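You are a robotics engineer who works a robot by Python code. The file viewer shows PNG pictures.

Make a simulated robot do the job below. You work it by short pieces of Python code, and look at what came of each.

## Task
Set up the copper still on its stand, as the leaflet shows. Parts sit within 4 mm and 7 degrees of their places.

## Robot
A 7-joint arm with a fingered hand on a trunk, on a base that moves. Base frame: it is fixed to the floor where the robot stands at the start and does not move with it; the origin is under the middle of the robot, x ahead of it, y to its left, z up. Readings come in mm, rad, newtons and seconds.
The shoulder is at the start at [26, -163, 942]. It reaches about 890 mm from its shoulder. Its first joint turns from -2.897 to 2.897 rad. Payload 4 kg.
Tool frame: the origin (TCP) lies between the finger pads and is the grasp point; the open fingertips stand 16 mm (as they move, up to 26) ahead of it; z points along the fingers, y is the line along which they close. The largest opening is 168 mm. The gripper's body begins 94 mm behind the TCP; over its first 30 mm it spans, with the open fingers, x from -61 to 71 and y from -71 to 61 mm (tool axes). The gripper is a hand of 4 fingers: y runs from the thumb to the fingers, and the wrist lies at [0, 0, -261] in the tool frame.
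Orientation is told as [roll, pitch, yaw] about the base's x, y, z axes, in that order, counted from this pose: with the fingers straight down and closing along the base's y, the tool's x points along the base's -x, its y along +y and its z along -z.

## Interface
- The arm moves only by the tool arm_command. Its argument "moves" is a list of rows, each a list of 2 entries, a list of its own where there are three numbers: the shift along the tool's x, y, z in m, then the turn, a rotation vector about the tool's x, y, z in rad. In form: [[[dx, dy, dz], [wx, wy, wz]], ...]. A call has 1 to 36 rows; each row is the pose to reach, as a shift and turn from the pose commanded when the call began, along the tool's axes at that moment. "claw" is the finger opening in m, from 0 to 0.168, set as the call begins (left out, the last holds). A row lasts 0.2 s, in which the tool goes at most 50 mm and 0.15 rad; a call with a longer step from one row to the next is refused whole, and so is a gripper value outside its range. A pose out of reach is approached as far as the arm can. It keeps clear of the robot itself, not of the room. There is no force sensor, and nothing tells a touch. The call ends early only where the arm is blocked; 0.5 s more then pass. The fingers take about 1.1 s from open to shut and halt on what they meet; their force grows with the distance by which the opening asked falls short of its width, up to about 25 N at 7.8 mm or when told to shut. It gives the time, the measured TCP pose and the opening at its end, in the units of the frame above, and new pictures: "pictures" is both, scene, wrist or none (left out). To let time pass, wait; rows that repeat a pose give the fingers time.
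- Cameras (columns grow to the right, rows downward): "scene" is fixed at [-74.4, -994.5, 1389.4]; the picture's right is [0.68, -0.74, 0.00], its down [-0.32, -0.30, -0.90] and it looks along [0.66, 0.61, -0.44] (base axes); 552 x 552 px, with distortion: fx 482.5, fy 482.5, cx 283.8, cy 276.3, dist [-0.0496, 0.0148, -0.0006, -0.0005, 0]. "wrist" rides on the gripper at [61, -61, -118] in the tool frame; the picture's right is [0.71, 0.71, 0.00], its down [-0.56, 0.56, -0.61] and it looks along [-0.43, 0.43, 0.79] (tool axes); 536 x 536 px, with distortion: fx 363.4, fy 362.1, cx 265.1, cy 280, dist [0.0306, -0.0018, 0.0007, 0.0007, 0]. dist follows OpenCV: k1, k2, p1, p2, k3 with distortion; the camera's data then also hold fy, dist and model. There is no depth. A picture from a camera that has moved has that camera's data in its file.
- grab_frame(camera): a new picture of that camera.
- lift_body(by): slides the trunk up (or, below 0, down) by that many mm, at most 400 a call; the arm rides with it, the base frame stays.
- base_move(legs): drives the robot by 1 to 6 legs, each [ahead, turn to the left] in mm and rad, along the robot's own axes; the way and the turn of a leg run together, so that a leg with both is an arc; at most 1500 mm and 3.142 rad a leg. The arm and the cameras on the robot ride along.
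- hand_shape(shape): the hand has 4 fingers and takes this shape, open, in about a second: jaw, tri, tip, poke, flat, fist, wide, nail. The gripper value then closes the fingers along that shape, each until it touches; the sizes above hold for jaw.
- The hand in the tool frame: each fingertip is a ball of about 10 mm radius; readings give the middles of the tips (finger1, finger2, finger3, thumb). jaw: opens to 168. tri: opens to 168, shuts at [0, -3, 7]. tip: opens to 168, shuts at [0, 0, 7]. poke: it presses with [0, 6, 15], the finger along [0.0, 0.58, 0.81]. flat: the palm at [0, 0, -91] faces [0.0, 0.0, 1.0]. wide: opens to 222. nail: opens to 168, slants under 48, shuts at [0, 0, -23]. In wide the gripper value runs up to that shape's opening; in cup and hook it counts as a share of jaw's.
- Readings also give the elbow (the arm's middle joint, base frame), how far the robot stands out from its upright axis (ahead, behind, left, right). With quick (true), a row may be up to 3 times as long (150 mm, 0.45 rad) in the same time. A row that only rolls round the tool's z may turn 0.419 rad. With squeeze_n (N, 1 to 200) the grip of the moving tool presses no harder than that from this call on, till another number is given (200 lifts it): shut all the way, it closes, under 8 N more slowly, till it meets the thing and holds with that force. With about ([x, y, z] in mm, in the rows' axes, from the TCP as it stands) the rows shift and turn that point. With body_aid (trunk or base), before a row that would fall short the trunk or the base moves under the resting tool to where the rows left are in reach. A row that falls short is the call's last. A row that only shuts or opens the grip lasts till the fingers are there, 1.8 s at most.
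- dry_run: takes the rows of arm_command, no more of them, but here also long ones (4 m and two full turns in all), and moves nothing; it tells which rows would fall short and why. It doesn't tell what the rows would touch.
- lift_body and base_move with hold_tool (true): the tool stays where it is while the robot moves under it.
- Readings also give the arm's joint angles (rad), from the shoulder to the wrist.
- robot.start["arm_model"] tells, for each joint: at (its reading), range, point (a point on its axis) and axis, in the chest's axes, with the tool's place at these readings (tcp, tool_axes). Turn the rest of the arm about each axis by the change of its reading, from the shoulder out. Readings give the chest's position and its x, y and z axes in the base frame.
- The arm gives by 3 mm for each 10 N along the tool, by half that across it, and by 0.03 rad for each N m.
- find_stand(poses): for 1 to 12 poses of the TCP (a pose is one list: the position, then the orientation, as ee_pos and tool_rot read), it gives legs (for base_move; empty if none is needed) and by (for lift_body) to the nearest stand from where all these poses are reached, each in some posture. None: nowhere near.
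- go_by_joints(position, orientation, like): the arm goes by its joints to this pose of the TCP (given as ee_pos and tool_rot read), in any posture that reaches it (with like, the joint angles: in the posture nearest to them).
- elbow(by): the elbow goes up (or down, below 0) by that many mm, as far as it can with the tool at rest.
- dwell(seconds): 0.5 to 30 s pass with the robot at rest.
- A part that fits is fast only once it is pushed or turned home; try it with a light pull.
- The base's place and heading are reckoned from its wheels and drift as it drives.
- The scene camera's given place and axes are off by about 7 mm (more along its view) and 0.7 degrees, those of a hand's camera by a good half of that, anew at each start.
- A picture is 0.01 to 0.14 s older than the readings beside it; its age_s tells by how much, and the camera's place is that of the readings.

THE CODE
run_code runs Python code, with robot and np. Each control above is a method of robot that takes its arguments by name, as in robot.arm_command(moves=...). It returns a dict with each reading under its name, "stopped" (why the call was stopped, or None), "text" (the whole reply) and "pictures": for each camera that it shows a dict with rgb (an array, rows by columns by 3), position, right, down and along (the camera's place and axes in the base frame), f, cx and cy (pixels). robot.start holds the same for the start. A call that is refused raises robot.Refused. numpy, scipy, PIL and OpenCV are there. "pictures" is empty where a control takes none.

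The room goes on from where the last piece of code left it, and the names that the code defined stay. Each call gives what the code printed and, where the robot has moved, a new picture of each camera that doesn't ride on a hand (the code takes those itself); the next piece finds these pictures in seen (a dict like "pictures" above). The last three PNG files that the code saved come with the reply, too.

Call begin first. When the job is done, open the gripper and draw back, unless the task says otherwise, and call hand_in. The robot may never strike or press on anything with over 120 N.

Request:
begin()

```text
The code runs in /workdir/runs/start0.
time: 0.0
ee_pos: [174.6, -347.3, 1058.1]
tool_rot: [-0.001, -0.001, -0.001]
finger_gap: 167.8
shape: jaw
fingertips: [[93.1, 0.6, 6.6], [-0.1, 92.9, 7.4], [-93.5, 0.5, 7.5], [-0.6, -93.2, 7.2]]
joint angles: [1.775, -0.778, -0.312, 1.881, -0.335, 1.573, -2.232]
elbow: [0.6, -125.0, 1282.2]
trunk travel left (down, up): [-506.0, 84.0]
robot x, y, heading: [0.8, 1.2, 0.0]
stands out: [280.0, 255.0, 267.0, 452.0]
chest position: [0.2, -0.2, 1021.0]
chest axes: [[1.0, 0.0, 0.0001], [0.0, 1.0, 0.0001], [-0.0001, -0.0001, 1.0]]
at 0 s; pictures: scene
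```

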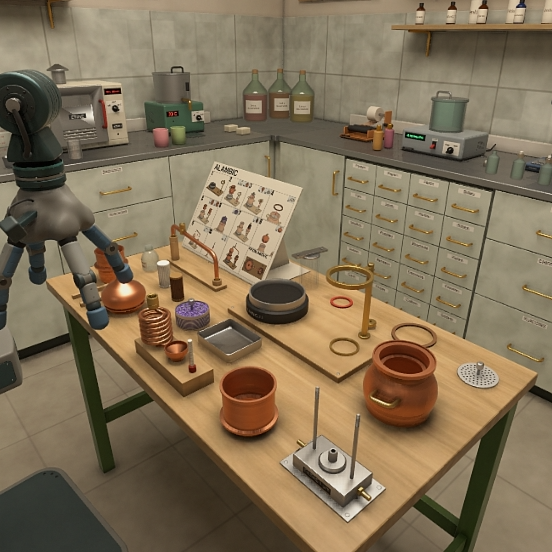

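```python
import json, cv2
from PIL import Image
s=robot.start
for k,v in s.items():
    if k!='pictures': print(k, v)
for k,p in s['pictures'].items():
    print(k,{a:b for a,b in p.items() if a!='rgb'})
r=robot.grab_frame(camera='wrist')
print({a:b for a,b in r['pictures']['wrist'].items() if a!='rgb'})
Image.fromarray(r['pictures']['wrist']['rgb']).save('w.png')
im=Image.fromarray(s['pictures']['scene']['rgb'])
im.crop((40,140,552,552)).resize((1536,1236),Image.LANCZOS).save('s.png')
im.crop((170,150,320,300)).resize((1050,1050),Image.LANCZOS).save('l.png')
```

```text
stopped None
text time: 0.0
ee_pos: [174.6, -347.3, 1058.1]
tool_rot: [-0.001, -0.001, -0.001]
finger_gap: 167.8
shape: jaw
fingertips: [[93.1, 0.6, 6.6], [-0.1, 92.9, 7.4], [-93.5, 0.5, 7.5], [-0.6, -93.2, 7.2]]
joint angles: [1.775, -0.778, -0.312, 1.881, -0.335, 1.573, -2.232]
elbow: [0.6, -125.0, 1282.2]
trunk travel left (down, up): [-506.0, 84.0]
robot x, y, heading: [0.8, 1.2, 0.0]
stands out: [280.0, 255.0, 267.0, 452.0]
chest position: [0.2, -0.2, 1021.0]
chest axes: [[1.0, 0.0, 0.0001], [0.0, 1.0, 0.0001], [-0.0001, -0.0001, 1.0]]
time 0.0
ee_pos [174.6, -347.3, 1058.1]
tool_rot [-0.001, -0.001, -0.001]
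finger_gap 167.8
shape jaw
fingertips [[93.1, 0.6, 6.6], [-0.1, 92.9, 7.4], [-93.5, 0.5, 7.5], [-0.6, -93.2, 7.2]]
joint angles [1.775, -0.778, -0.312, 1.881, -0.335, 1.573, -2.232]
elbow [0.6, -125.0, 1282.2]
trunk travel left (down, up) [-506.0, 84.0]
robot x, y, heading [0.8, 1.2, 0.0]
stands out [280.0, 255.0, 267.0, 452.0]
chest position [0.2, -0.2, 1021.0]
chest axes [[1.0, 0.0, 0.0001], [0.0, 1.0, 0.0001], [-0.0001, -0.0001, 1.0]]
arm_model {'at': [1.77587, -0.77911, -0.31329, 1.88181, -0.33528, 1.57307, -2.2321], 'range': [[-2.86234, 2.86234], [-2.35619, 2.35619], [-1.46608, 2.05949], [0.03491, 2.56563], [-1.46608, 1.46608], [-2.00713, 2.00713], [-3.00197, 3.00197]], 'point': [[60.0, 0.0, -159.7], [26.3, -162.5, -79.7], [26.3, -162.5, 0.1], [0.9, -123.3, 260.7], [115.8, -300.8, 297.1], [174.9, -346.8, 297.2], [174.8, -346.9, 227.2]], 'axis': [[-0.0001, -0.0001, -1.0], [-0.0001, -0.0001, -1.0], [0.8397, 0.5431, -0.0001], [0.8397, 0.5431, -0.0001], [0.0012, -0.002, -1.0], [0.6142, 0.7891, -0.0008], [-0.0006, -0.0006, -1.0]], 'slides': [False, False, False, False, False, False, False], 'tcp': [174.7, -347.0, 36.5], 'tool_axes': [[-1.0, 0.0, 0.0006], [0.0, 1.0, -0.0006], [-0.0006, -0.0006, -1.0]]}
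scene {'position': array([ -74.4, -994.5, 1389.4]), 'right': array([ 0.6778, -0.7352,  0.    ]), 'down': array([-0.324 , -0.2987, -0.8976]), 'along': array([ 0.66  ,  0.6084, -0.4407]), 'f': 482.5, 'cx': 283.8, 'cy': 276.3, 'fy': 482.5, 'dist': array([-0.0496,  0.0148, -0.0006, -0.0005,  0.    ]), 'model': 'radial', 'age_s': 0.099}
wrist {'position': array([ 113.2, -408.3, 1177.3]), 'right': array([-7.078e-01,  7.064e-01, -1.000e-04]), 'down': array([0.5578, 0.5588, 0.6138]), 'along': array([ 0.4337,  0.4343, -0.7895]), 'f': 363.4, 'cx': 265.1, 'cy': 280.0, 'fy': 362.1, 'dist': array([ 0.0306, -0.0018,  0.0007,  0.0007,  0.    ]), 'model': 'radial', 'age_s': 0.03}
{'position': array([ 113.2, -408.3, 1177.3]), 'right': array([-7.078e-01,  7.064e-01, -1.000e-04]), 'down': array([0.5578, 0.5588, 0.6138]), 'along': array([ 0.4337,  0.4343, -0.7895]), 'f': 363.4, 'cx': 265.1, 'cy': 280.0, 'fy': 362.1, 'dist': array([ 0.0306, -0.0018,  0.0007,  0.0007,  0.    ]), 'model': 'radial', 'age_s': 0.03}
at 0 s; pictures: w.png, s.png, l.png
```

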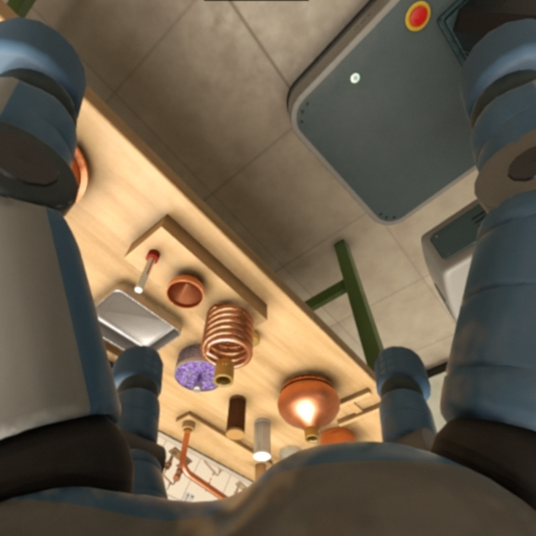

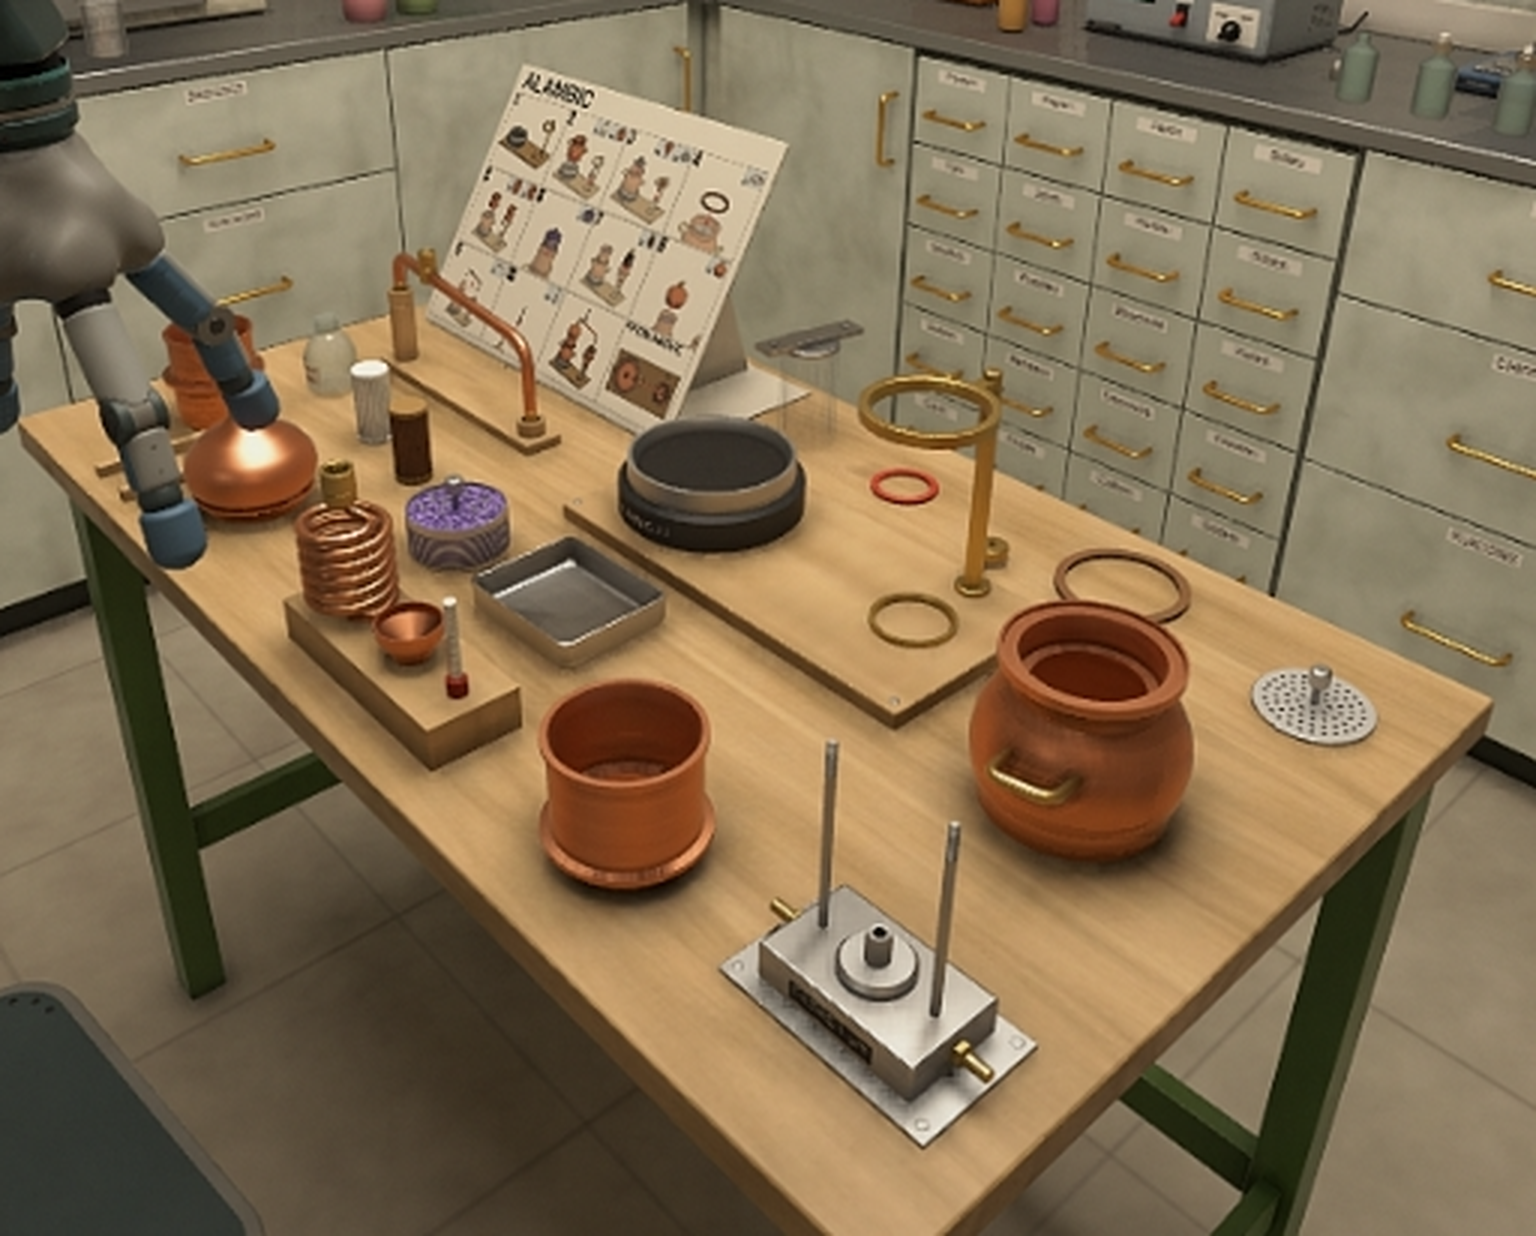

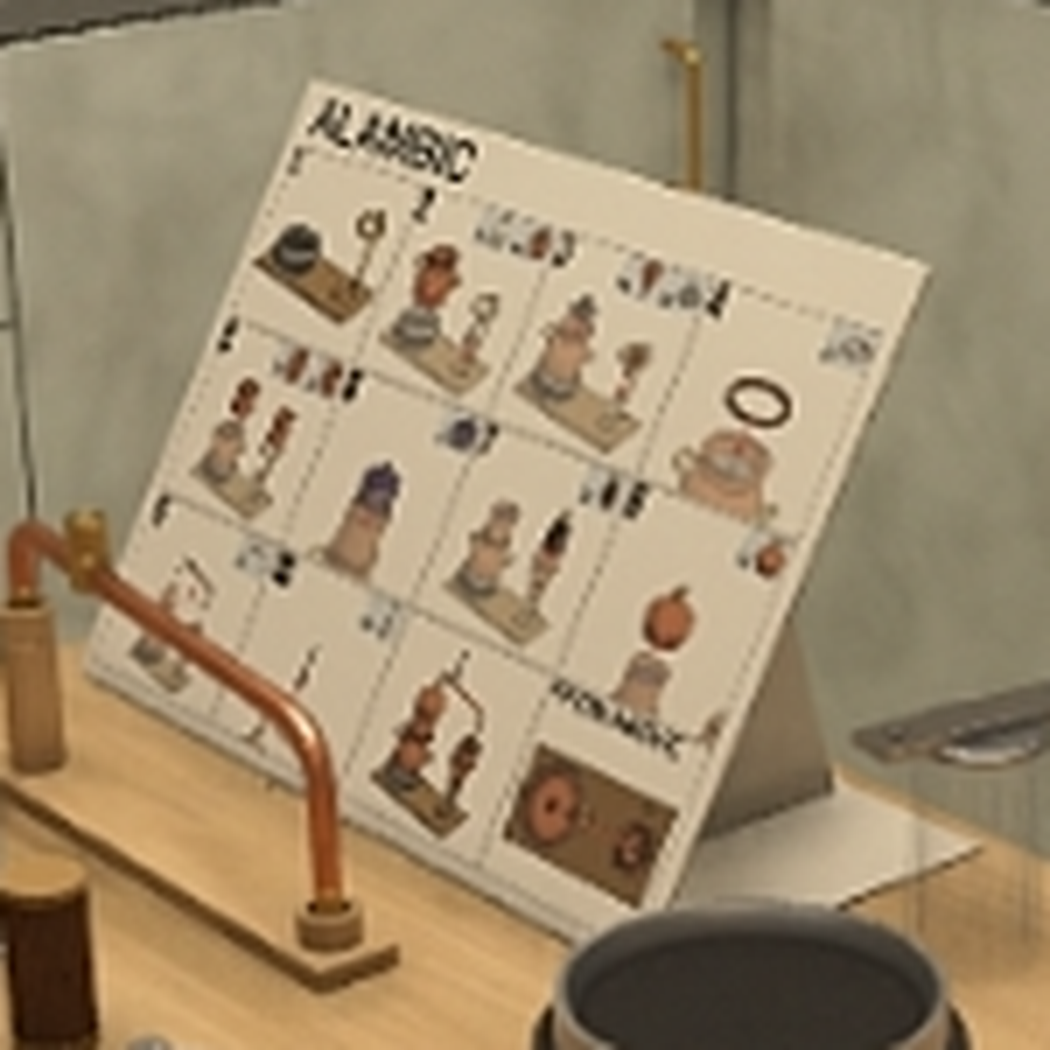

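```python
from scipy.spatial.transform import Rotation as Rot
from PIL import ImageDraw
np.set_printoptions(precision=3,suppress=True,linewidth=160)
R0=np.diag([-1.,1,-1])
def rpy2R(r): return Rot.from_euler('xyz',r).as_matrix()@R0
def R2rpy(R): return Rot.from_matrix(R@R0).as_euler('xyz')
def Kof(p): return np.array([[p['f'],0,p['cx']],[0,p['fy'],p['cy']],[0,0,1.]])
def Rc(p):
    M=np.array([p['right'],p['down'],p['along']]).T
    u,_,vt=np.linalg.svd(M); return u@vt
def ray(p,uv):
    n=cv2.undistortPoints(np.array([[uv]],float),Kof(p),np.array(p['dist'],float))[0,0]
    d=Rc(p)@np.array([n[0],n[1],1.]); return np.array(p['position'],float),d/np.linalg.norm(d)
def onz(p,uv,z):
    o,d=ray(p,uv); return o+d*(z-o[2])/d[2]
def proj(p,X):
    X=np.atleast_2d(np.array(X,float)); Y=(X-p['position'])@Rc(p)
    uv,_=cv2.projectPoints(Y,np.zeros(3),np.zeros(3),Kof(p),np.array(p['dist'],float)); return uv[:,0]
def tri(obs):
    A=np.zeros((3,3));b=np.zeros(3);rs=[]
    for p,uv in obs:
        o,d=ray(p,uv);M=np.eye(3)-np.outer(d,d);A+=M;b+=M@o;rs.append((o,M))
    X=np.linalg.solve(A,b); return X,np.array([np.linalg.norm(M@(X-o)) for o,M in rs])
S0=s['pictures']['scene']; W0=r['pictures']['wrist']
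def sc(x,y): return (40+(x+.5)/3-.5,140+(y+.5)/3-.5)
print('thermo top',tri([(S0,sc(450,601)),(W0,(138,289))]))
print('coil top',tri([(S0,sc(338,467)),(W0,(224,379))]))
print('white top',tri([(S0,sc(369,369)),(W0,(262,456))]))
print('block corner',tri([(S0,sc(431,731)),(W0,(167,215))]))
print('knob',tri([(S0,sc(455,482)),(W0,(197,388))]))
```

```text
thermo top (array([ 381.428, -329.37 ,  870.621]), array([5.012, 5.012]))
coil top (array([ 389.196, -196.882,  915.386]), array([2.85, 2.85]))
white top (array([572.134,  44.152, 854.325]), array([2.846, 2.846]))
block corner (array([ 339.569, -346.676,  792.025]), array([1.515, 1.515]))
knob (array([ 521.463, -145.688,  832.476]), array([4.608, 4.608]))
at 0 s; pictures: none, as the robot has not moved
```

```python
for z in (750,760):
  print(z)
  for n,uv in dict(c_left=(20,422),c_right=(1492,702),c_far=(500,285),blockbase=(433,766),boardc=(896,726),boardl=(565,515),leaf_l=(428,320),leaf_r=(655,448),pot=(1085,810),col=(627,855),burner=(880,1030),sieve=(1315,708),ring=(1122,585),red=(905,487),glass=(810,440),tray=(570,620),basket=(457,550),brown=(412,474),white=(372,437),flask=(330,385),onion=(250,495),cup=(210,410),pipe1=(403,360),pipe2=(530,440)).items():
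    print(n,onz(S0,sc(*uv),z))
```

```text
750
c_left [381.921 390.871 750.   ]
c_right [ 902.714 -835.722  750.   ]
c_far [945.049 330.256 750.   ]
blockbase [ 349.119 -331.332  750.   ]
boardc [ 593.539 -533.506  750.   ]
boardl [ 630.766 -145.489  750.   ]
leaf_l [818.297 304.564 750.   ]
leaf_r [ 772.758 -113.372  750.   ]
pot [ 607.053 -675.293  750.   ]
col [ 379.855 -487.177  750.   ]
burner [ 380.276 -683.465  750.   ]
sieve [ 810.165 -742.735  750.   ]
ring [ 860.451 -560.45   750.   ]
red [ 872.609 -333.955  750.   ]
glass [ 885.443 -211.164  750.   ]
tray [ 526.35  -269.619  750.   ]
basket [ 530.511 -122.726  750.   ]
brown [584.503  14.356 750.   ]
white [602.846 104.293 750.   ]
flask [642.068 236.399 750.   ]
onion [461.349  89.291 750.   ]
cup [525.945 274.983 750.   ]
pipe1 [731.784 232.783 750.   ]
pipe2 [702.781 -13.135 750.   ]
760
c_left [374.785 369.204 760.   ]
c_right [ 887.432 -838.205  760.   ]
c_far [929.106 309.538 760.   ]
blockbase [ 342.495 -341.704  760.   ]
boardc [ 583.092 -540.716  760.   ]
boardl [ 619.738 -158.767  760.   ]
leaf_l [804.335 284.247 760.   ]
leaf_r [ 759.509 -127.153  760.   ]
pot [ 596.395 -680.285  760.   ]
col [ 372.75  -495.111  760.   ]
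burner [ 373.165 -688.329  760.   ]
sieve [ 796.331 -746.673  760.   ]
ring [ 845.83  -567.239  760.   ]
red [ 857.798 -344.286  760.   ]
glass [ 870.431 -223.415  760.   ]
tray [ 516.954 -280.956  760.   ]
basket [ 521.05 -136.36  760.  ]
brown [574.198  -1.422 760.   ]
white [592.254  87.108 760.   ]
flask [630.862 217.148 760.   ]
onion [452.97   72.341 760.   ]
cup [516.555 255.129 760.   ]
pipe1 [719.176 213.589 760.   ]
pipe2 [690.626 -28.483 760.   ]
at 0 s; pictures: none, as the robot has not moved
```

```python
class St: pass
G=St(); G.r=s; G.P=np.array(s['ee_pos'],float); G.R=rpy2R(s['tool_rot']); G.n=0; G.pics={}
def upd(r,cmd=None):
    G.r=r
    G.mP=np.array(r['ee_pos'],float); G.mR=rpy2R(r['tool_rot'])
    if cmd is None: G.P,G.R=G.mP.copy(),G.mR.copy()
    else: G.P,G.R=cmd
    return r
upd(s)
def st(r=None):
    r=r or G.r
    print('t',r['time'],'pos',r['ee_pos'],'rot',r['tool_rot'],'gap',r['finger_gap'],'stop',r.get('stopped'),'q',r['joint angles'],'base',r['robot x, y, heading'],'trunk',r['trunk travel left (down, up)'])
def rows_for(wps,step=40,astep=0.12,P0=None,Rs=None):
    P0=G.P if P0 is None else P0; Rs=G.R if Rs is None else Rs
    out=[];Pa,Ra=P0,Rs
    for Pb,Rb in wps:
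        Pb=np.array(Pb,float); Rb=Ra if Rb is None else Rb
        w=Rot.from_matrix(Ra.T@Rb).as_rotvec()
        n=max(1,int(np.ceil(max(np.linalg.norm(Pb-Pa)/step,np.linalg.norm(w)/astep)-1e-6)))
        for i in range(1,n+1):
            out.append((Pa+(Pb-Pa)*i/n, Ra@Rot.from_rotvec(w*i/n).as_matrix()))
        Pa,Ra=Pb,Rb
    return out
def rel(poses,P0,Rs): return [[(Rs.T@(P-P0)/1000).tolist(),Rot.from_matrix(Rs.T@R).as_rotvec().tolist()] for P,R in poses]
def dry(P,R=None,via=()):
    ps=[(np.array(p,float),G.R if r is None else r) for p,r in list(via)+[(P,R)]]
    r=robot.dry_run(moves=rel(ps,G.P,G.R)); return r
def path(wps,step=40,astep=0.12,claw=None,quiet=False,**kw):
    ps=rows_for(wps,step,astep)
    while ps:
        ch,ps=ps[:36],ps[36:]
        a=dict(moves=rel(ch,G.P,G.R),**kw)
        if claw is not None: a['claw']=claw/1000
        r=robot.arm_command(**a)
        if r['stopped']:
            upd(r); print('STOPPED',r['stopped']); st(); return r
        upd(r,ch[-1])
    if not quiet: st()
    return r
def move(P,R=None,**kw): return path([(P,R)],**kw)
def grab(name=None,cam='wrist'):
    p=robot.grab_frame(camera=cam)['pictures'][cam]
    if name: G.pics[name]=p
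    return p
def show(p,fn,box=None,k=2,rot=0,pts=None,grid=0):
    im=Image.fromarray(p['rgb']); box=box or (0,0,im.width,im.height)
    im=im.crop(box).resize((int((box[2]-box[0])*k),int((box[3]-box[1])*k)),Image.BICUBIC)
    d=ImageDraw.Draw(im)
    if pts is not None:
        for u,v in np.atleast_2d(pts):
            x,y=(u-box[0]+.5)*k-.5,(v-box[1]+.5)*k-.5; d.ellipse((x-1,y-1,x+1,y+1),fill=(0,255,0))
    if grid:
        for u in range((box[0]//grid+1)*grid,box[2],grid):
            x=(u-box[0]+.5)*k; d.line((x,0,x,8),fill=(255,255,0)); d.text((x+2,8),str(u),fill=(255,255,0))
        for v in range((box[1]//grid+1)*grid,box[3],grid):
            y=(v-box[1]+.5)*k; d.line((0,y,8,y),fill=(255,255,0)); d.text((10,y-5),str(v),fill=(255,255,0))
    if rot: im=im.rotate(rot,expand=True)
    im.save(fn); return im
CAM=np.array([61.,-61,-118])
def Rdown(yaw): return rpy2R([0,0,np.radians(yaw)])
def Rlook(az,tilt):
    # camera looks toward azimuth az (deg); tool z tilted from vertical by tilt toward az
    a=np.radians(az); ax=np.array([np.sin(a),-np.cos(a),0])
    return Rot.from_rotvec(ax*np.radians(tilt)).as_matrix()@Rdown(az-45)
R=Rlook(0,35); print(R[:,2], R@np.array([-.43,.43,.79]))
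for cp in [(560,80,1090),(500,80,1100),(600,0,1080)]:
    P=np.array(cp)-R@CAM; print(P); print(dry(P,R)['text'])
for h in (950,1000,1050): print(onz(S0,(214.5,161.5),h),onz(S0,(303,188.5),h))
print(onz(S0,sc(992,372),1000),onz(S0,sc(992,372),950),onz(S0,sc(972,585),765))
```

```text
[ 0.574  0.    -0.819] [ 0.951 -0.    -0.298]
[ 698.348   80.    1042.821]
every row is in reach
fingertips at the last pose, as now bent (base frame): [[648.0, 146.0, 999.0], [756.0, 147.0, 1074.0], [756.0, 15.0, 1074.0], [648.0, 15.0, 999.0]]
[ 638.348   80.    1052.821]
every row is in reach
fingertips at the last pose, as now bent (base frame): [[588.0, 146.0, 1009.0], [696.0, 147.0, 1084.0], [696.0, 15.0, 1084.0], [588.0, 15.0, 1009.0]]
[ 738.348   -0.    1032.821]
every row is in reach
fingertips at the last pose, as now bent (base frame): [[688.0, 67.0, 989.0], [796.0, 67.0, 1064.0], [796.0, -65.0, 1064.0], [688.0, -65.0, 989.0]]
[1166.776  529.909  950.   ] [1108.514   10.019  950.   ]
[1025.541  356.444 1000.   ] [ 973.909 -104.287 1000.   ]
[ 884.305  182.98  1050.   ] [ 839.303 -218.593 1050.   ]
[ 663.254 -542.584 1000.   ] [ 757.971 -484.557  950.   ] [ 758.599 -483.011  765.   ]
at 0 s; pictures: scene
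```

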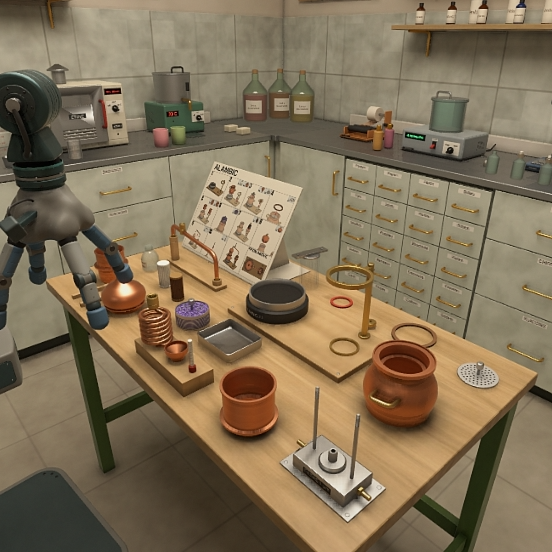

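```python
move((330,-300,1120),Rdown(-20))
p=grab('a1'); show(p,'a.png',k=1.5)
R=Rlook(0,35)
move(np.array((500,80,1130))-R@CAM,R)
p=grab('a2'); show(p,'b.png',k=2,rot=180)
```

```text
t 1.6 pos [330.8, -298.8, 1118.2] rot [-0.002, 0.004, -0.348] gap 167.8 stop None q [1.492, -1.016, -0.068, 1.435, -0.012, 1.78, -1.689] base [0.8, 1.2, 0.0] trunk [-506.0, 84.0]
t 4.7 pos [637.2, 82.0, 1080.8] rot [0.452, -0.415, -0.887] gap 167.8 stop None q [1.122, -1.864, 0.738, 0.529, 1.196, 1.141, -1.297] base [0.8, 1.2, 0.0] trunk [-506.0, 84.0]
at 5 s; pictures: scene, a.png, b.png
```

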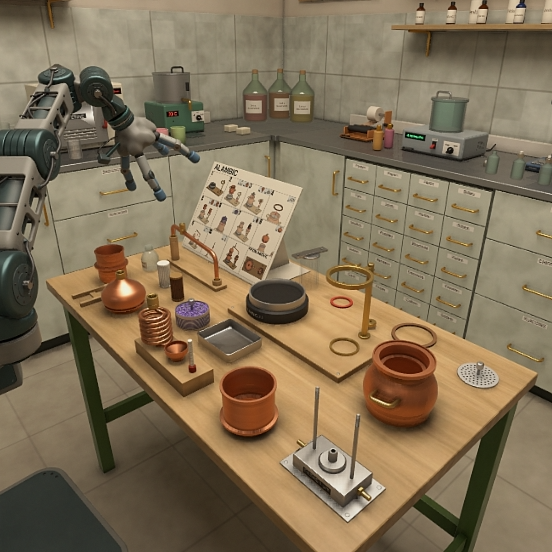

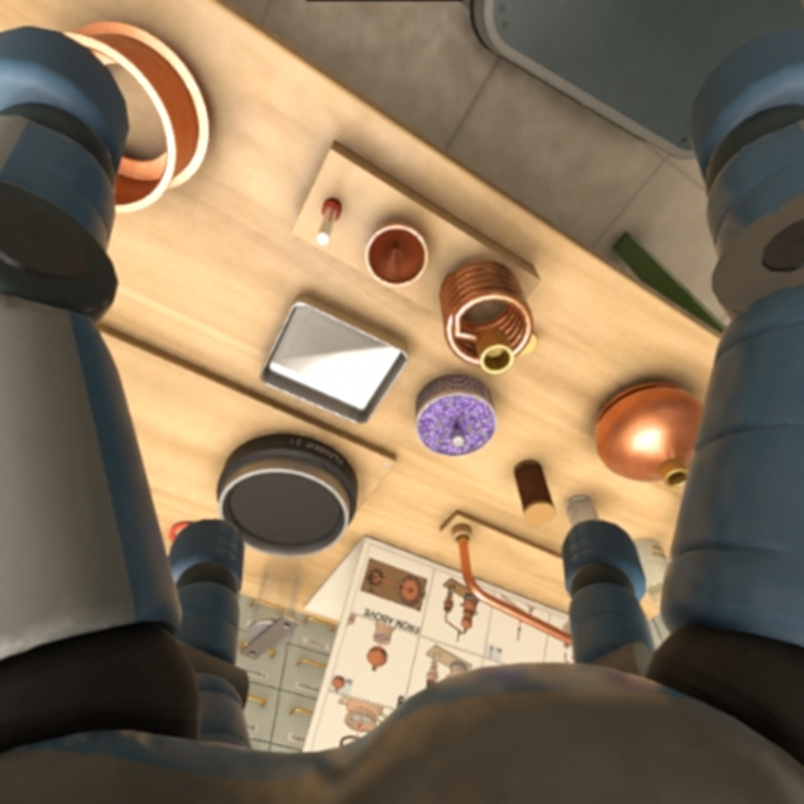

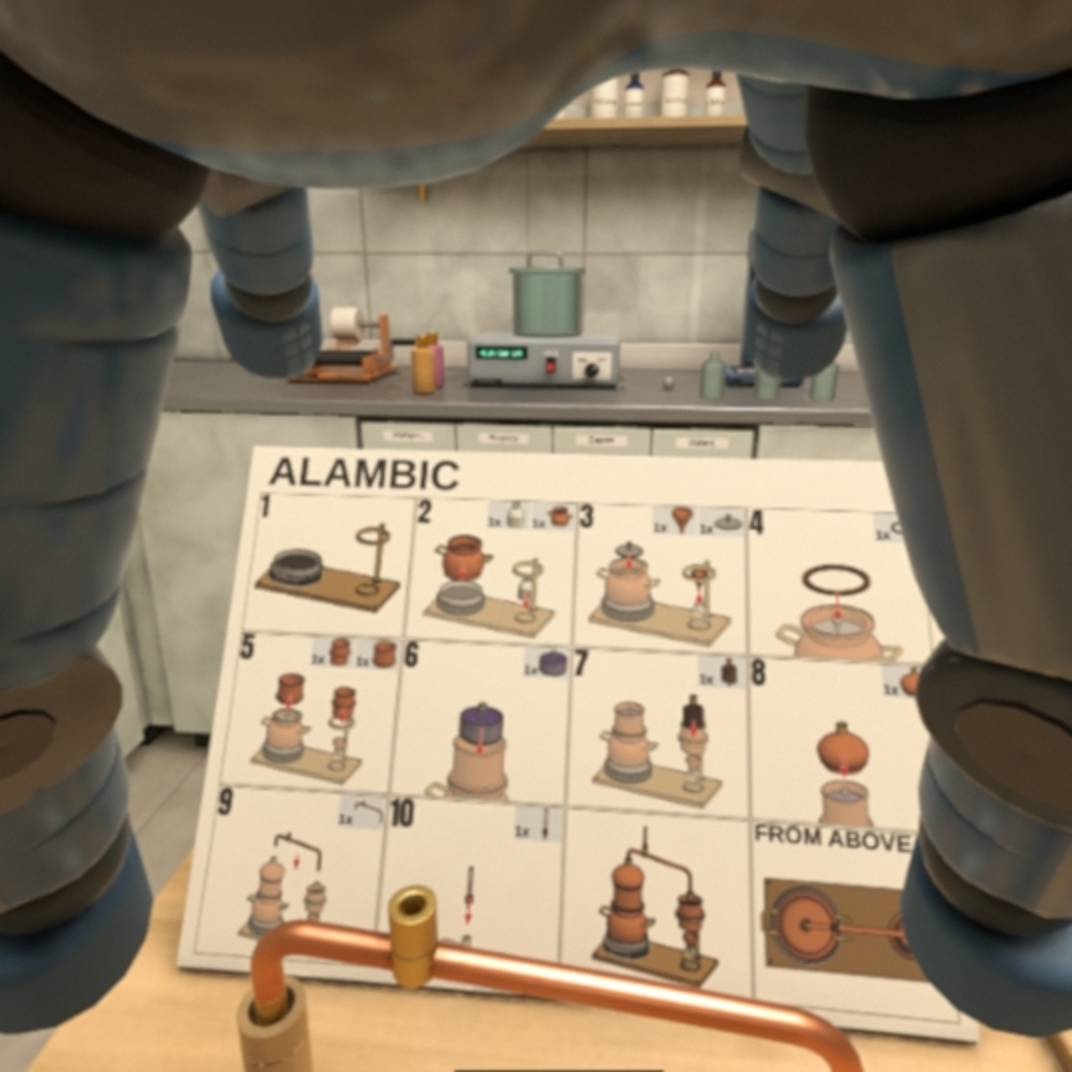

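```python
def u180(x,y,k=2): return (535-((x+.5)/k-.5),535-((y+.5)/k-.5))
a2=G.pics['a2'];a1=G.pics['a1']
TL=tri([(S0,(214.2,161.3)),(a2,u180(254,447))]);BL=tri([(S0,(182,245.5)),(a2,u180(178,967))])
print(TL,BL)
print('socket',tri([(S0,sc(427,256)),(a2,u180(413,905))]))
print('BR',tri([(a1,(364/1.5,537/1.5)),(a2,u180(977,1041))]))
show(a2,'b.png',box=(40,30,460,320),k=3.5,rot=180)
```

```text
(array([ 943.806,  257.544, 1029.723]), array([0.339, 0.339])) (array([803.81 , 278.136, 768.216]), array([4.717, 4.717]))
socket (array([708.19 , 128.759, 905.241]), array([5.21, 5.21]))
BR (array([ 774.16 , -138.97 ,  764.135]), array([2.619, 2.619]))
at 5 s; pictures: b.png
```

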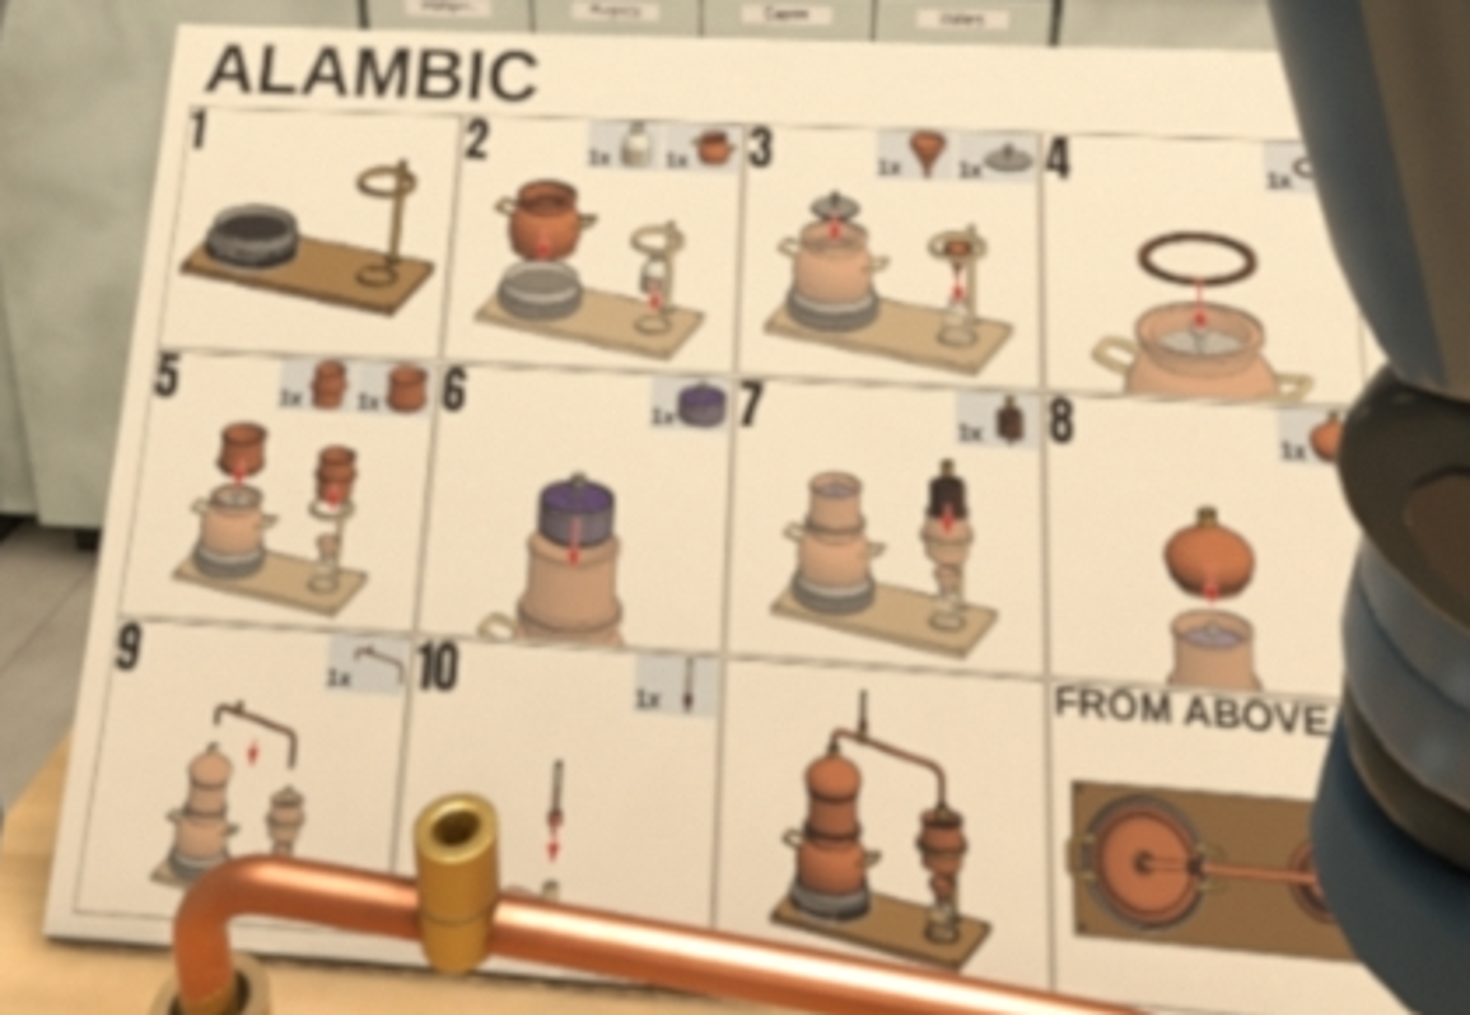

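```python
upd(robot.lift_body(by=75)); st()
R=Rlook(-4,30)
for nm,cp in (('a3',(640,140,1080)),('a4',(630,-20,1080))):
    P=np.array(cp)-R@CAM; d=dry(P,R); print(P,d['text'])
```

```text
t 6.1 pos [637.2, 82.4, 1155.1] rot [0.456, -0.416, -0.885] gap 167.8 stop None q [1.154, -1.892, 0.775, 0.485, 1.201, 1.145, -1.311] base [0.8, 1.2, 0.0] trunk [-581.0, 9.0]
[ 773.384  130.673 1020.943] every row is in reach
fingertips at the last pose, as now bent (base frame): [[725.0, 201.0, 983.0], [838.0, 193.0, 1049.0], [830.0, 62.0, 1048.0], [716.0, 69.0, 982.0]]
[ 763.384  -29.327 1020.943] every row is in reach
fingertips at the last pose, as now bent (base frame): [[715.0, 40.0, 982.0], [829.0, 33.0, 1048.0], [820.0, -98.0, 1048.0], [707.0, -91.0, 982.0]]
at 6 s; pictures: scene
```

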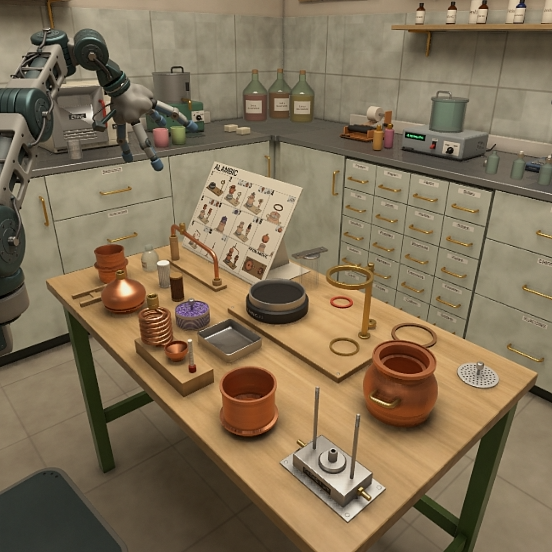

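```python
for nm,cp,fn in (('a3',(670,140,1070),'a.png'),('a4',(660,-25,1070),'b.png')):
    move(np.array(cp)-R@CAM,R); p=grab(nm); show(p,fn,box=(60,0,480,380),k=3,rot=180)
```

```text
t 7.8 pos [803.2, 131.1, 1011.4] rot [0.388, -0.36, -0.92] gap 167.8 stop None q [0.487, -1.021, 1.131, 0.311, 0.752, 1.148, -0.96] base [0.8, 1.2, 0.0] trunk [-581.0, 9.0]
t 9.3 pos [791.7, -31.7, 1010.7] rot [0.391, -0.361, -0.922] gap 167.8 stop None q [0.995, -1.279, 1.117, 0.314, 0.449, 1.175, -0.902] base [0.8, 1.2, 0.0] trunk [-573.0, 17.0]
at 9 s; pictures: scene, a.png, b.png
```

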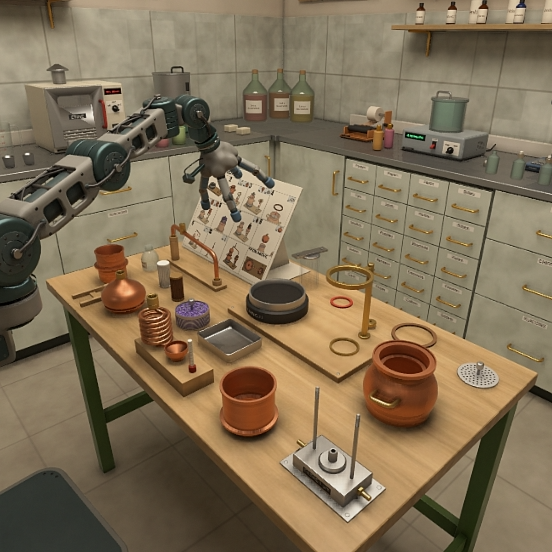

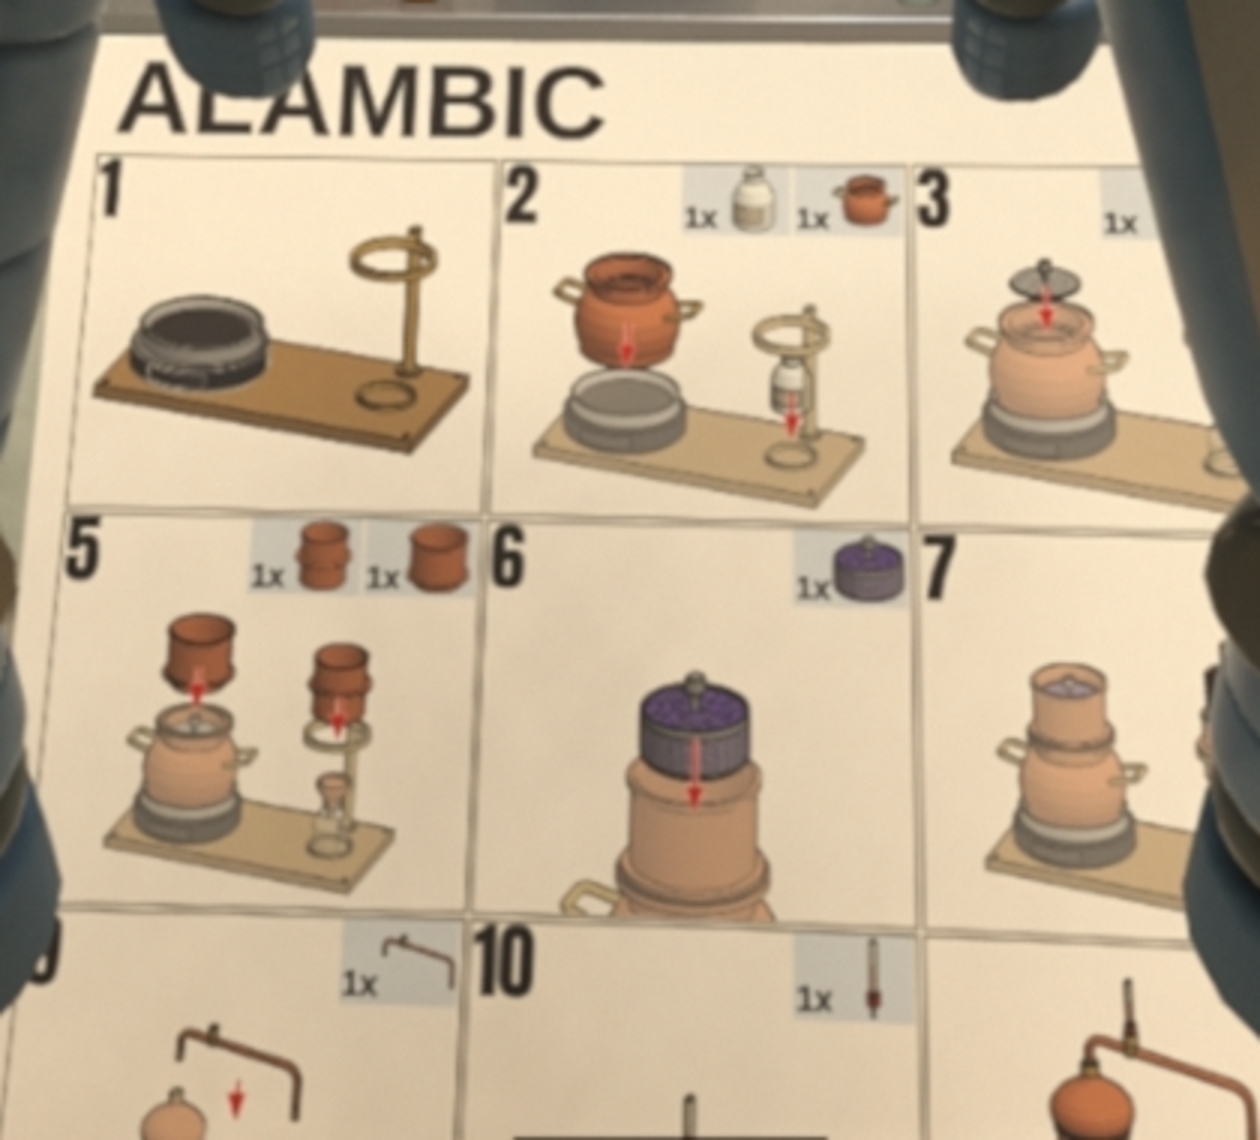

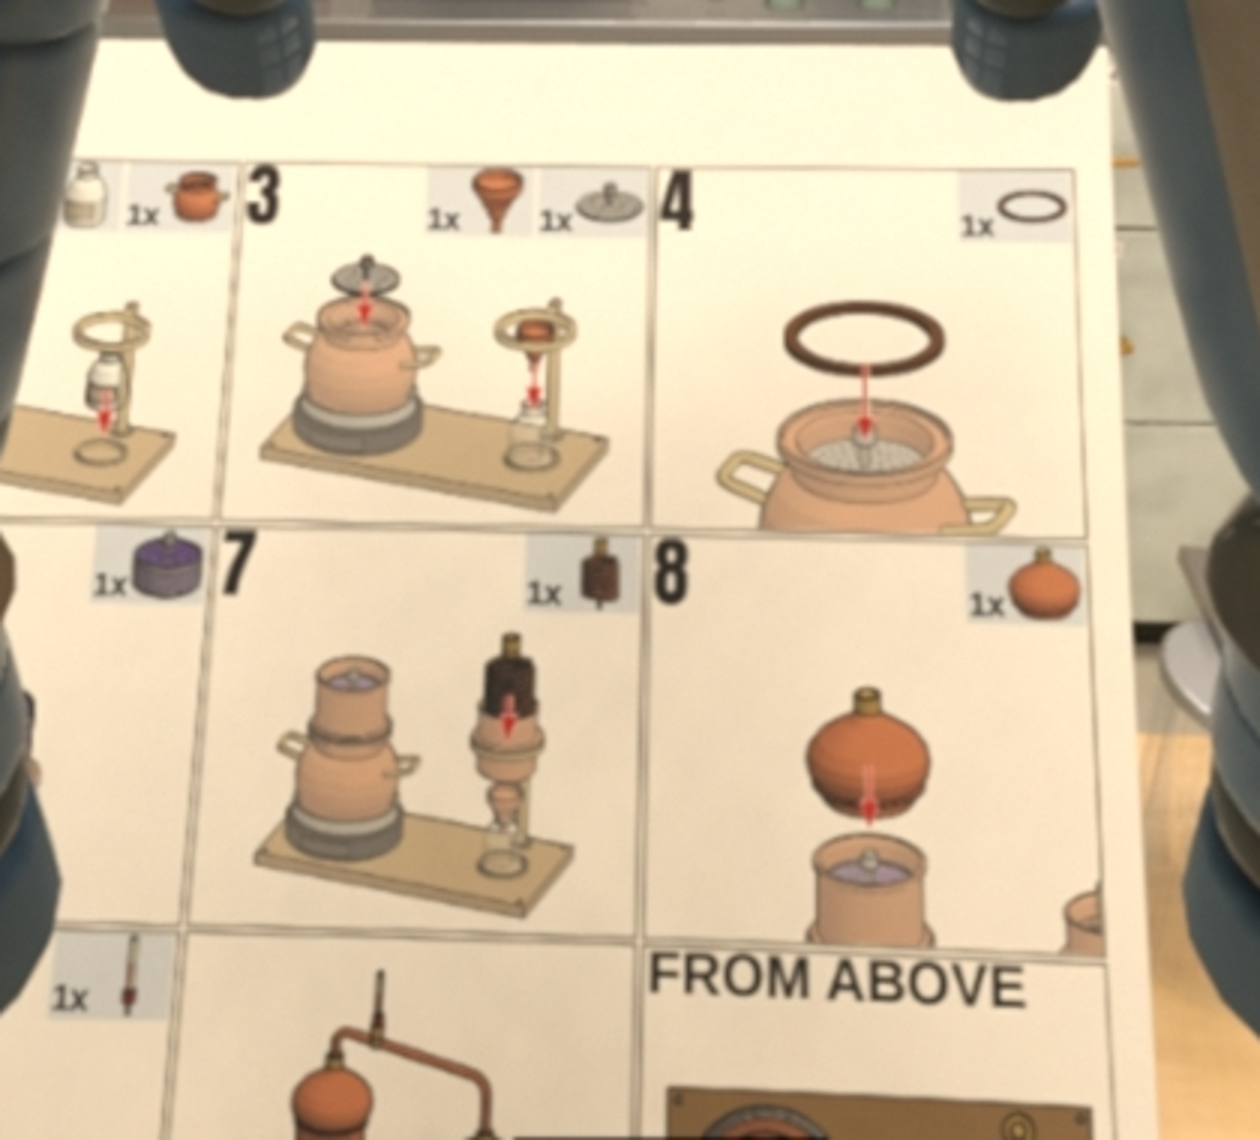

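```python
R=Rlook(-4,10)
for nm,cp,fn in (('a5',(660,-25,1060),'a.png'),('a6',(660,130,1075),'b.png')):
    P=np.array(cp)-R@CAM; print(P)
    if nm=='a6': move(G.P+[0,0,20])
    move(P,R); p=grab(nm); show(p,fn,box=(60,0,480,380),k=3,rot=180)
```

```text
[765.19  -32.356 958.773]
t 10.5 pos [766.3, -29.7, 959.3] rot [0.127, -0.124, -0.861] gap 167.8 stop None q [0.634, -0.819, 1.112, 0.398, 0.365, 1.452, -0.901] base [0.8, 1.2, 0.0] trunk [-563.0, 27.0]
[765.19  122.644 973.773]
t 11.2 pos [763.9, -29.6, 977.8] rot [0.127, -0.124, -0.86] gap 167.8 stop None q [0.585, -0.761, 1.044, 0.457, 0.379, 1.461, -0.925] base [0.8, 1.2, 0.0] trunk [-563.0, 27.0]
t 12.4 pos [764.3, 123.6, 975.7] rot [0.128, -0.127, -0.861] gap 167.8 stop None q [0.164, -0.529, 0.99, 0.565, 0.466, 1.405, -0.82] base [0.8, 1.2, 0.0] trunk [-563.0, 27.0]
at 12 s; pictures: scene, a.png, b.png
```

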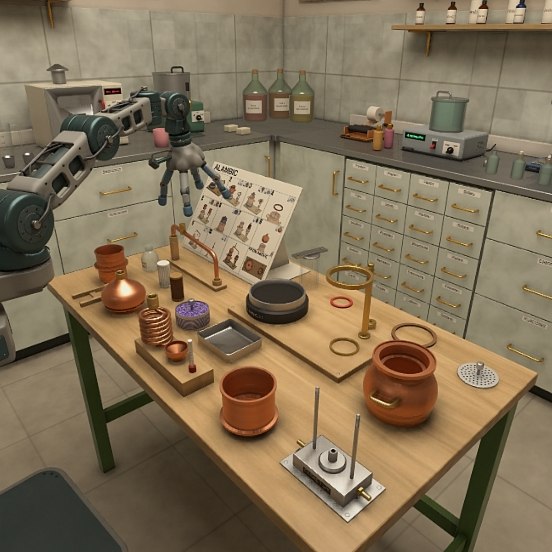

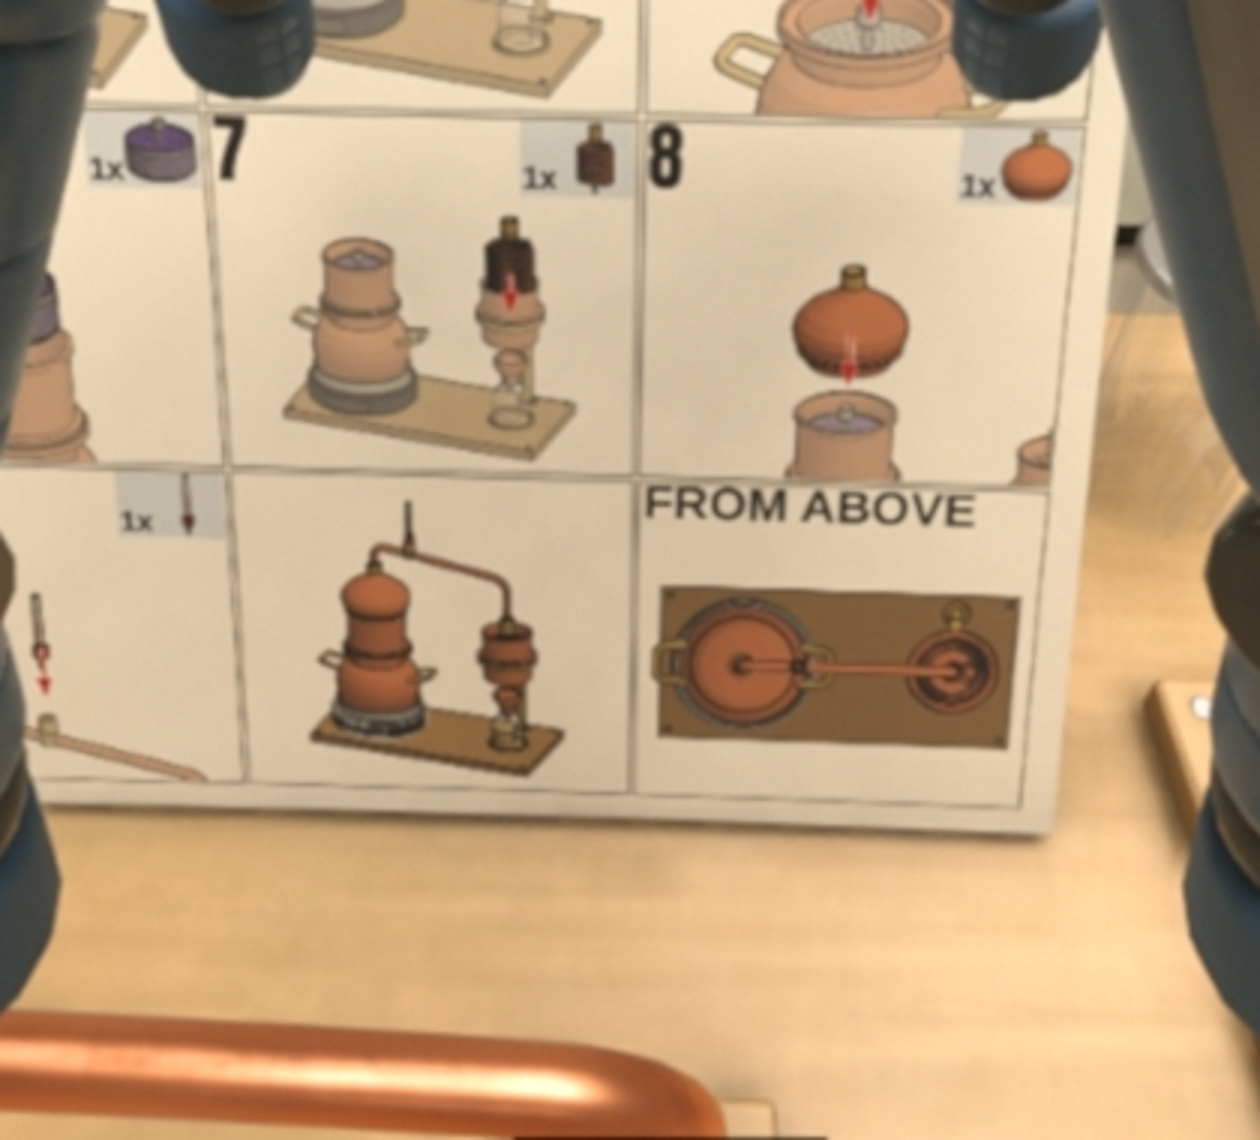

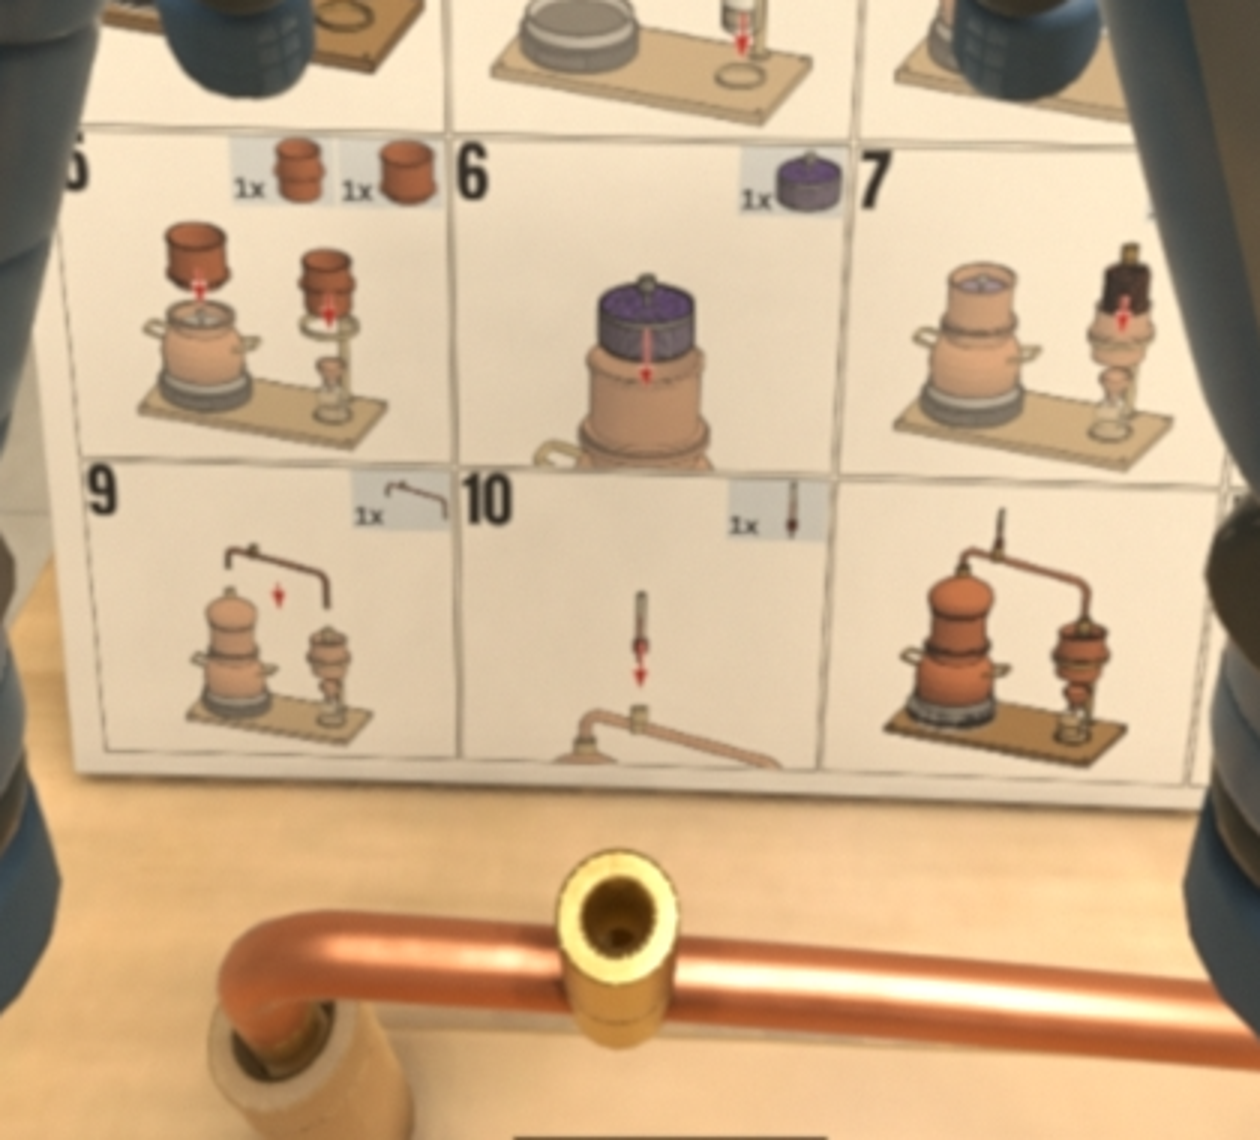

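```python
move(G.P+[-60,0,50])
def survey(nm,P,R,fn=None):
    r=move(P,R,quiet=True); 
    if r['stopped']: raise SystemExit
    p=grab(nm); p['tcp']=G.mP.copy(); p['R']=G.mR.copy(); p['q']=r['joint angles']; st()
    if fn: show(p,fn,k=2,rot=0,grid=50)
    return p
survey('b1',(560,190,1020),Rdown(-45),'a.png')
survey('b2',(440,190,1020),Rdown(-45),'b.png')
survey('b3',(440,20,1020),Rdown(-45),'c.png')
```

```text
t 13.2 pos [705.8, 122.2, 1025.0] rot [0.131, -0.129, -0.86] gap 167.8 stop None q [0.4, -0.892, 0.787, 0.756, 0.637, 1.412, -0.864] base [0.8, 1.2, 0.0] trunk [-563.0, 27.0]
t 14.6 pos [560.5, 189.8, 1021.7] rot [0.009, -0.004, -0.78] gap 167.8 stop None q [0.632, -1.415, 0.709, 0.857, 0.796, 1.566, -0.803] base [0.8, 1.2, 0.0] trunk [-563.0, 27.0]
t 15.6 pos [440.3, 190.1, 1020.7] rot [0.011, -0.004, -0.78] gap 167.8 stop None q [1.11, -2.089, 0.714, 0.852, 1.019, 1.564, -0.831] base [0.8, 1.2, 0.0] trunk [-554.0, 36.0]
t 17.0 pos [439.9, 19.3, 1019.4] rot [0.008, 0.0, -0.776] gap 167.8 stop None q [1.834, -2.372, 0.73, 0.831, 0.993, 1.574, -1.248] base [0.8, 1.2, 0.0] trunk [-554.0, 36.0]
at 17 s; pictures: scene, a.png, b.png, c.png
```

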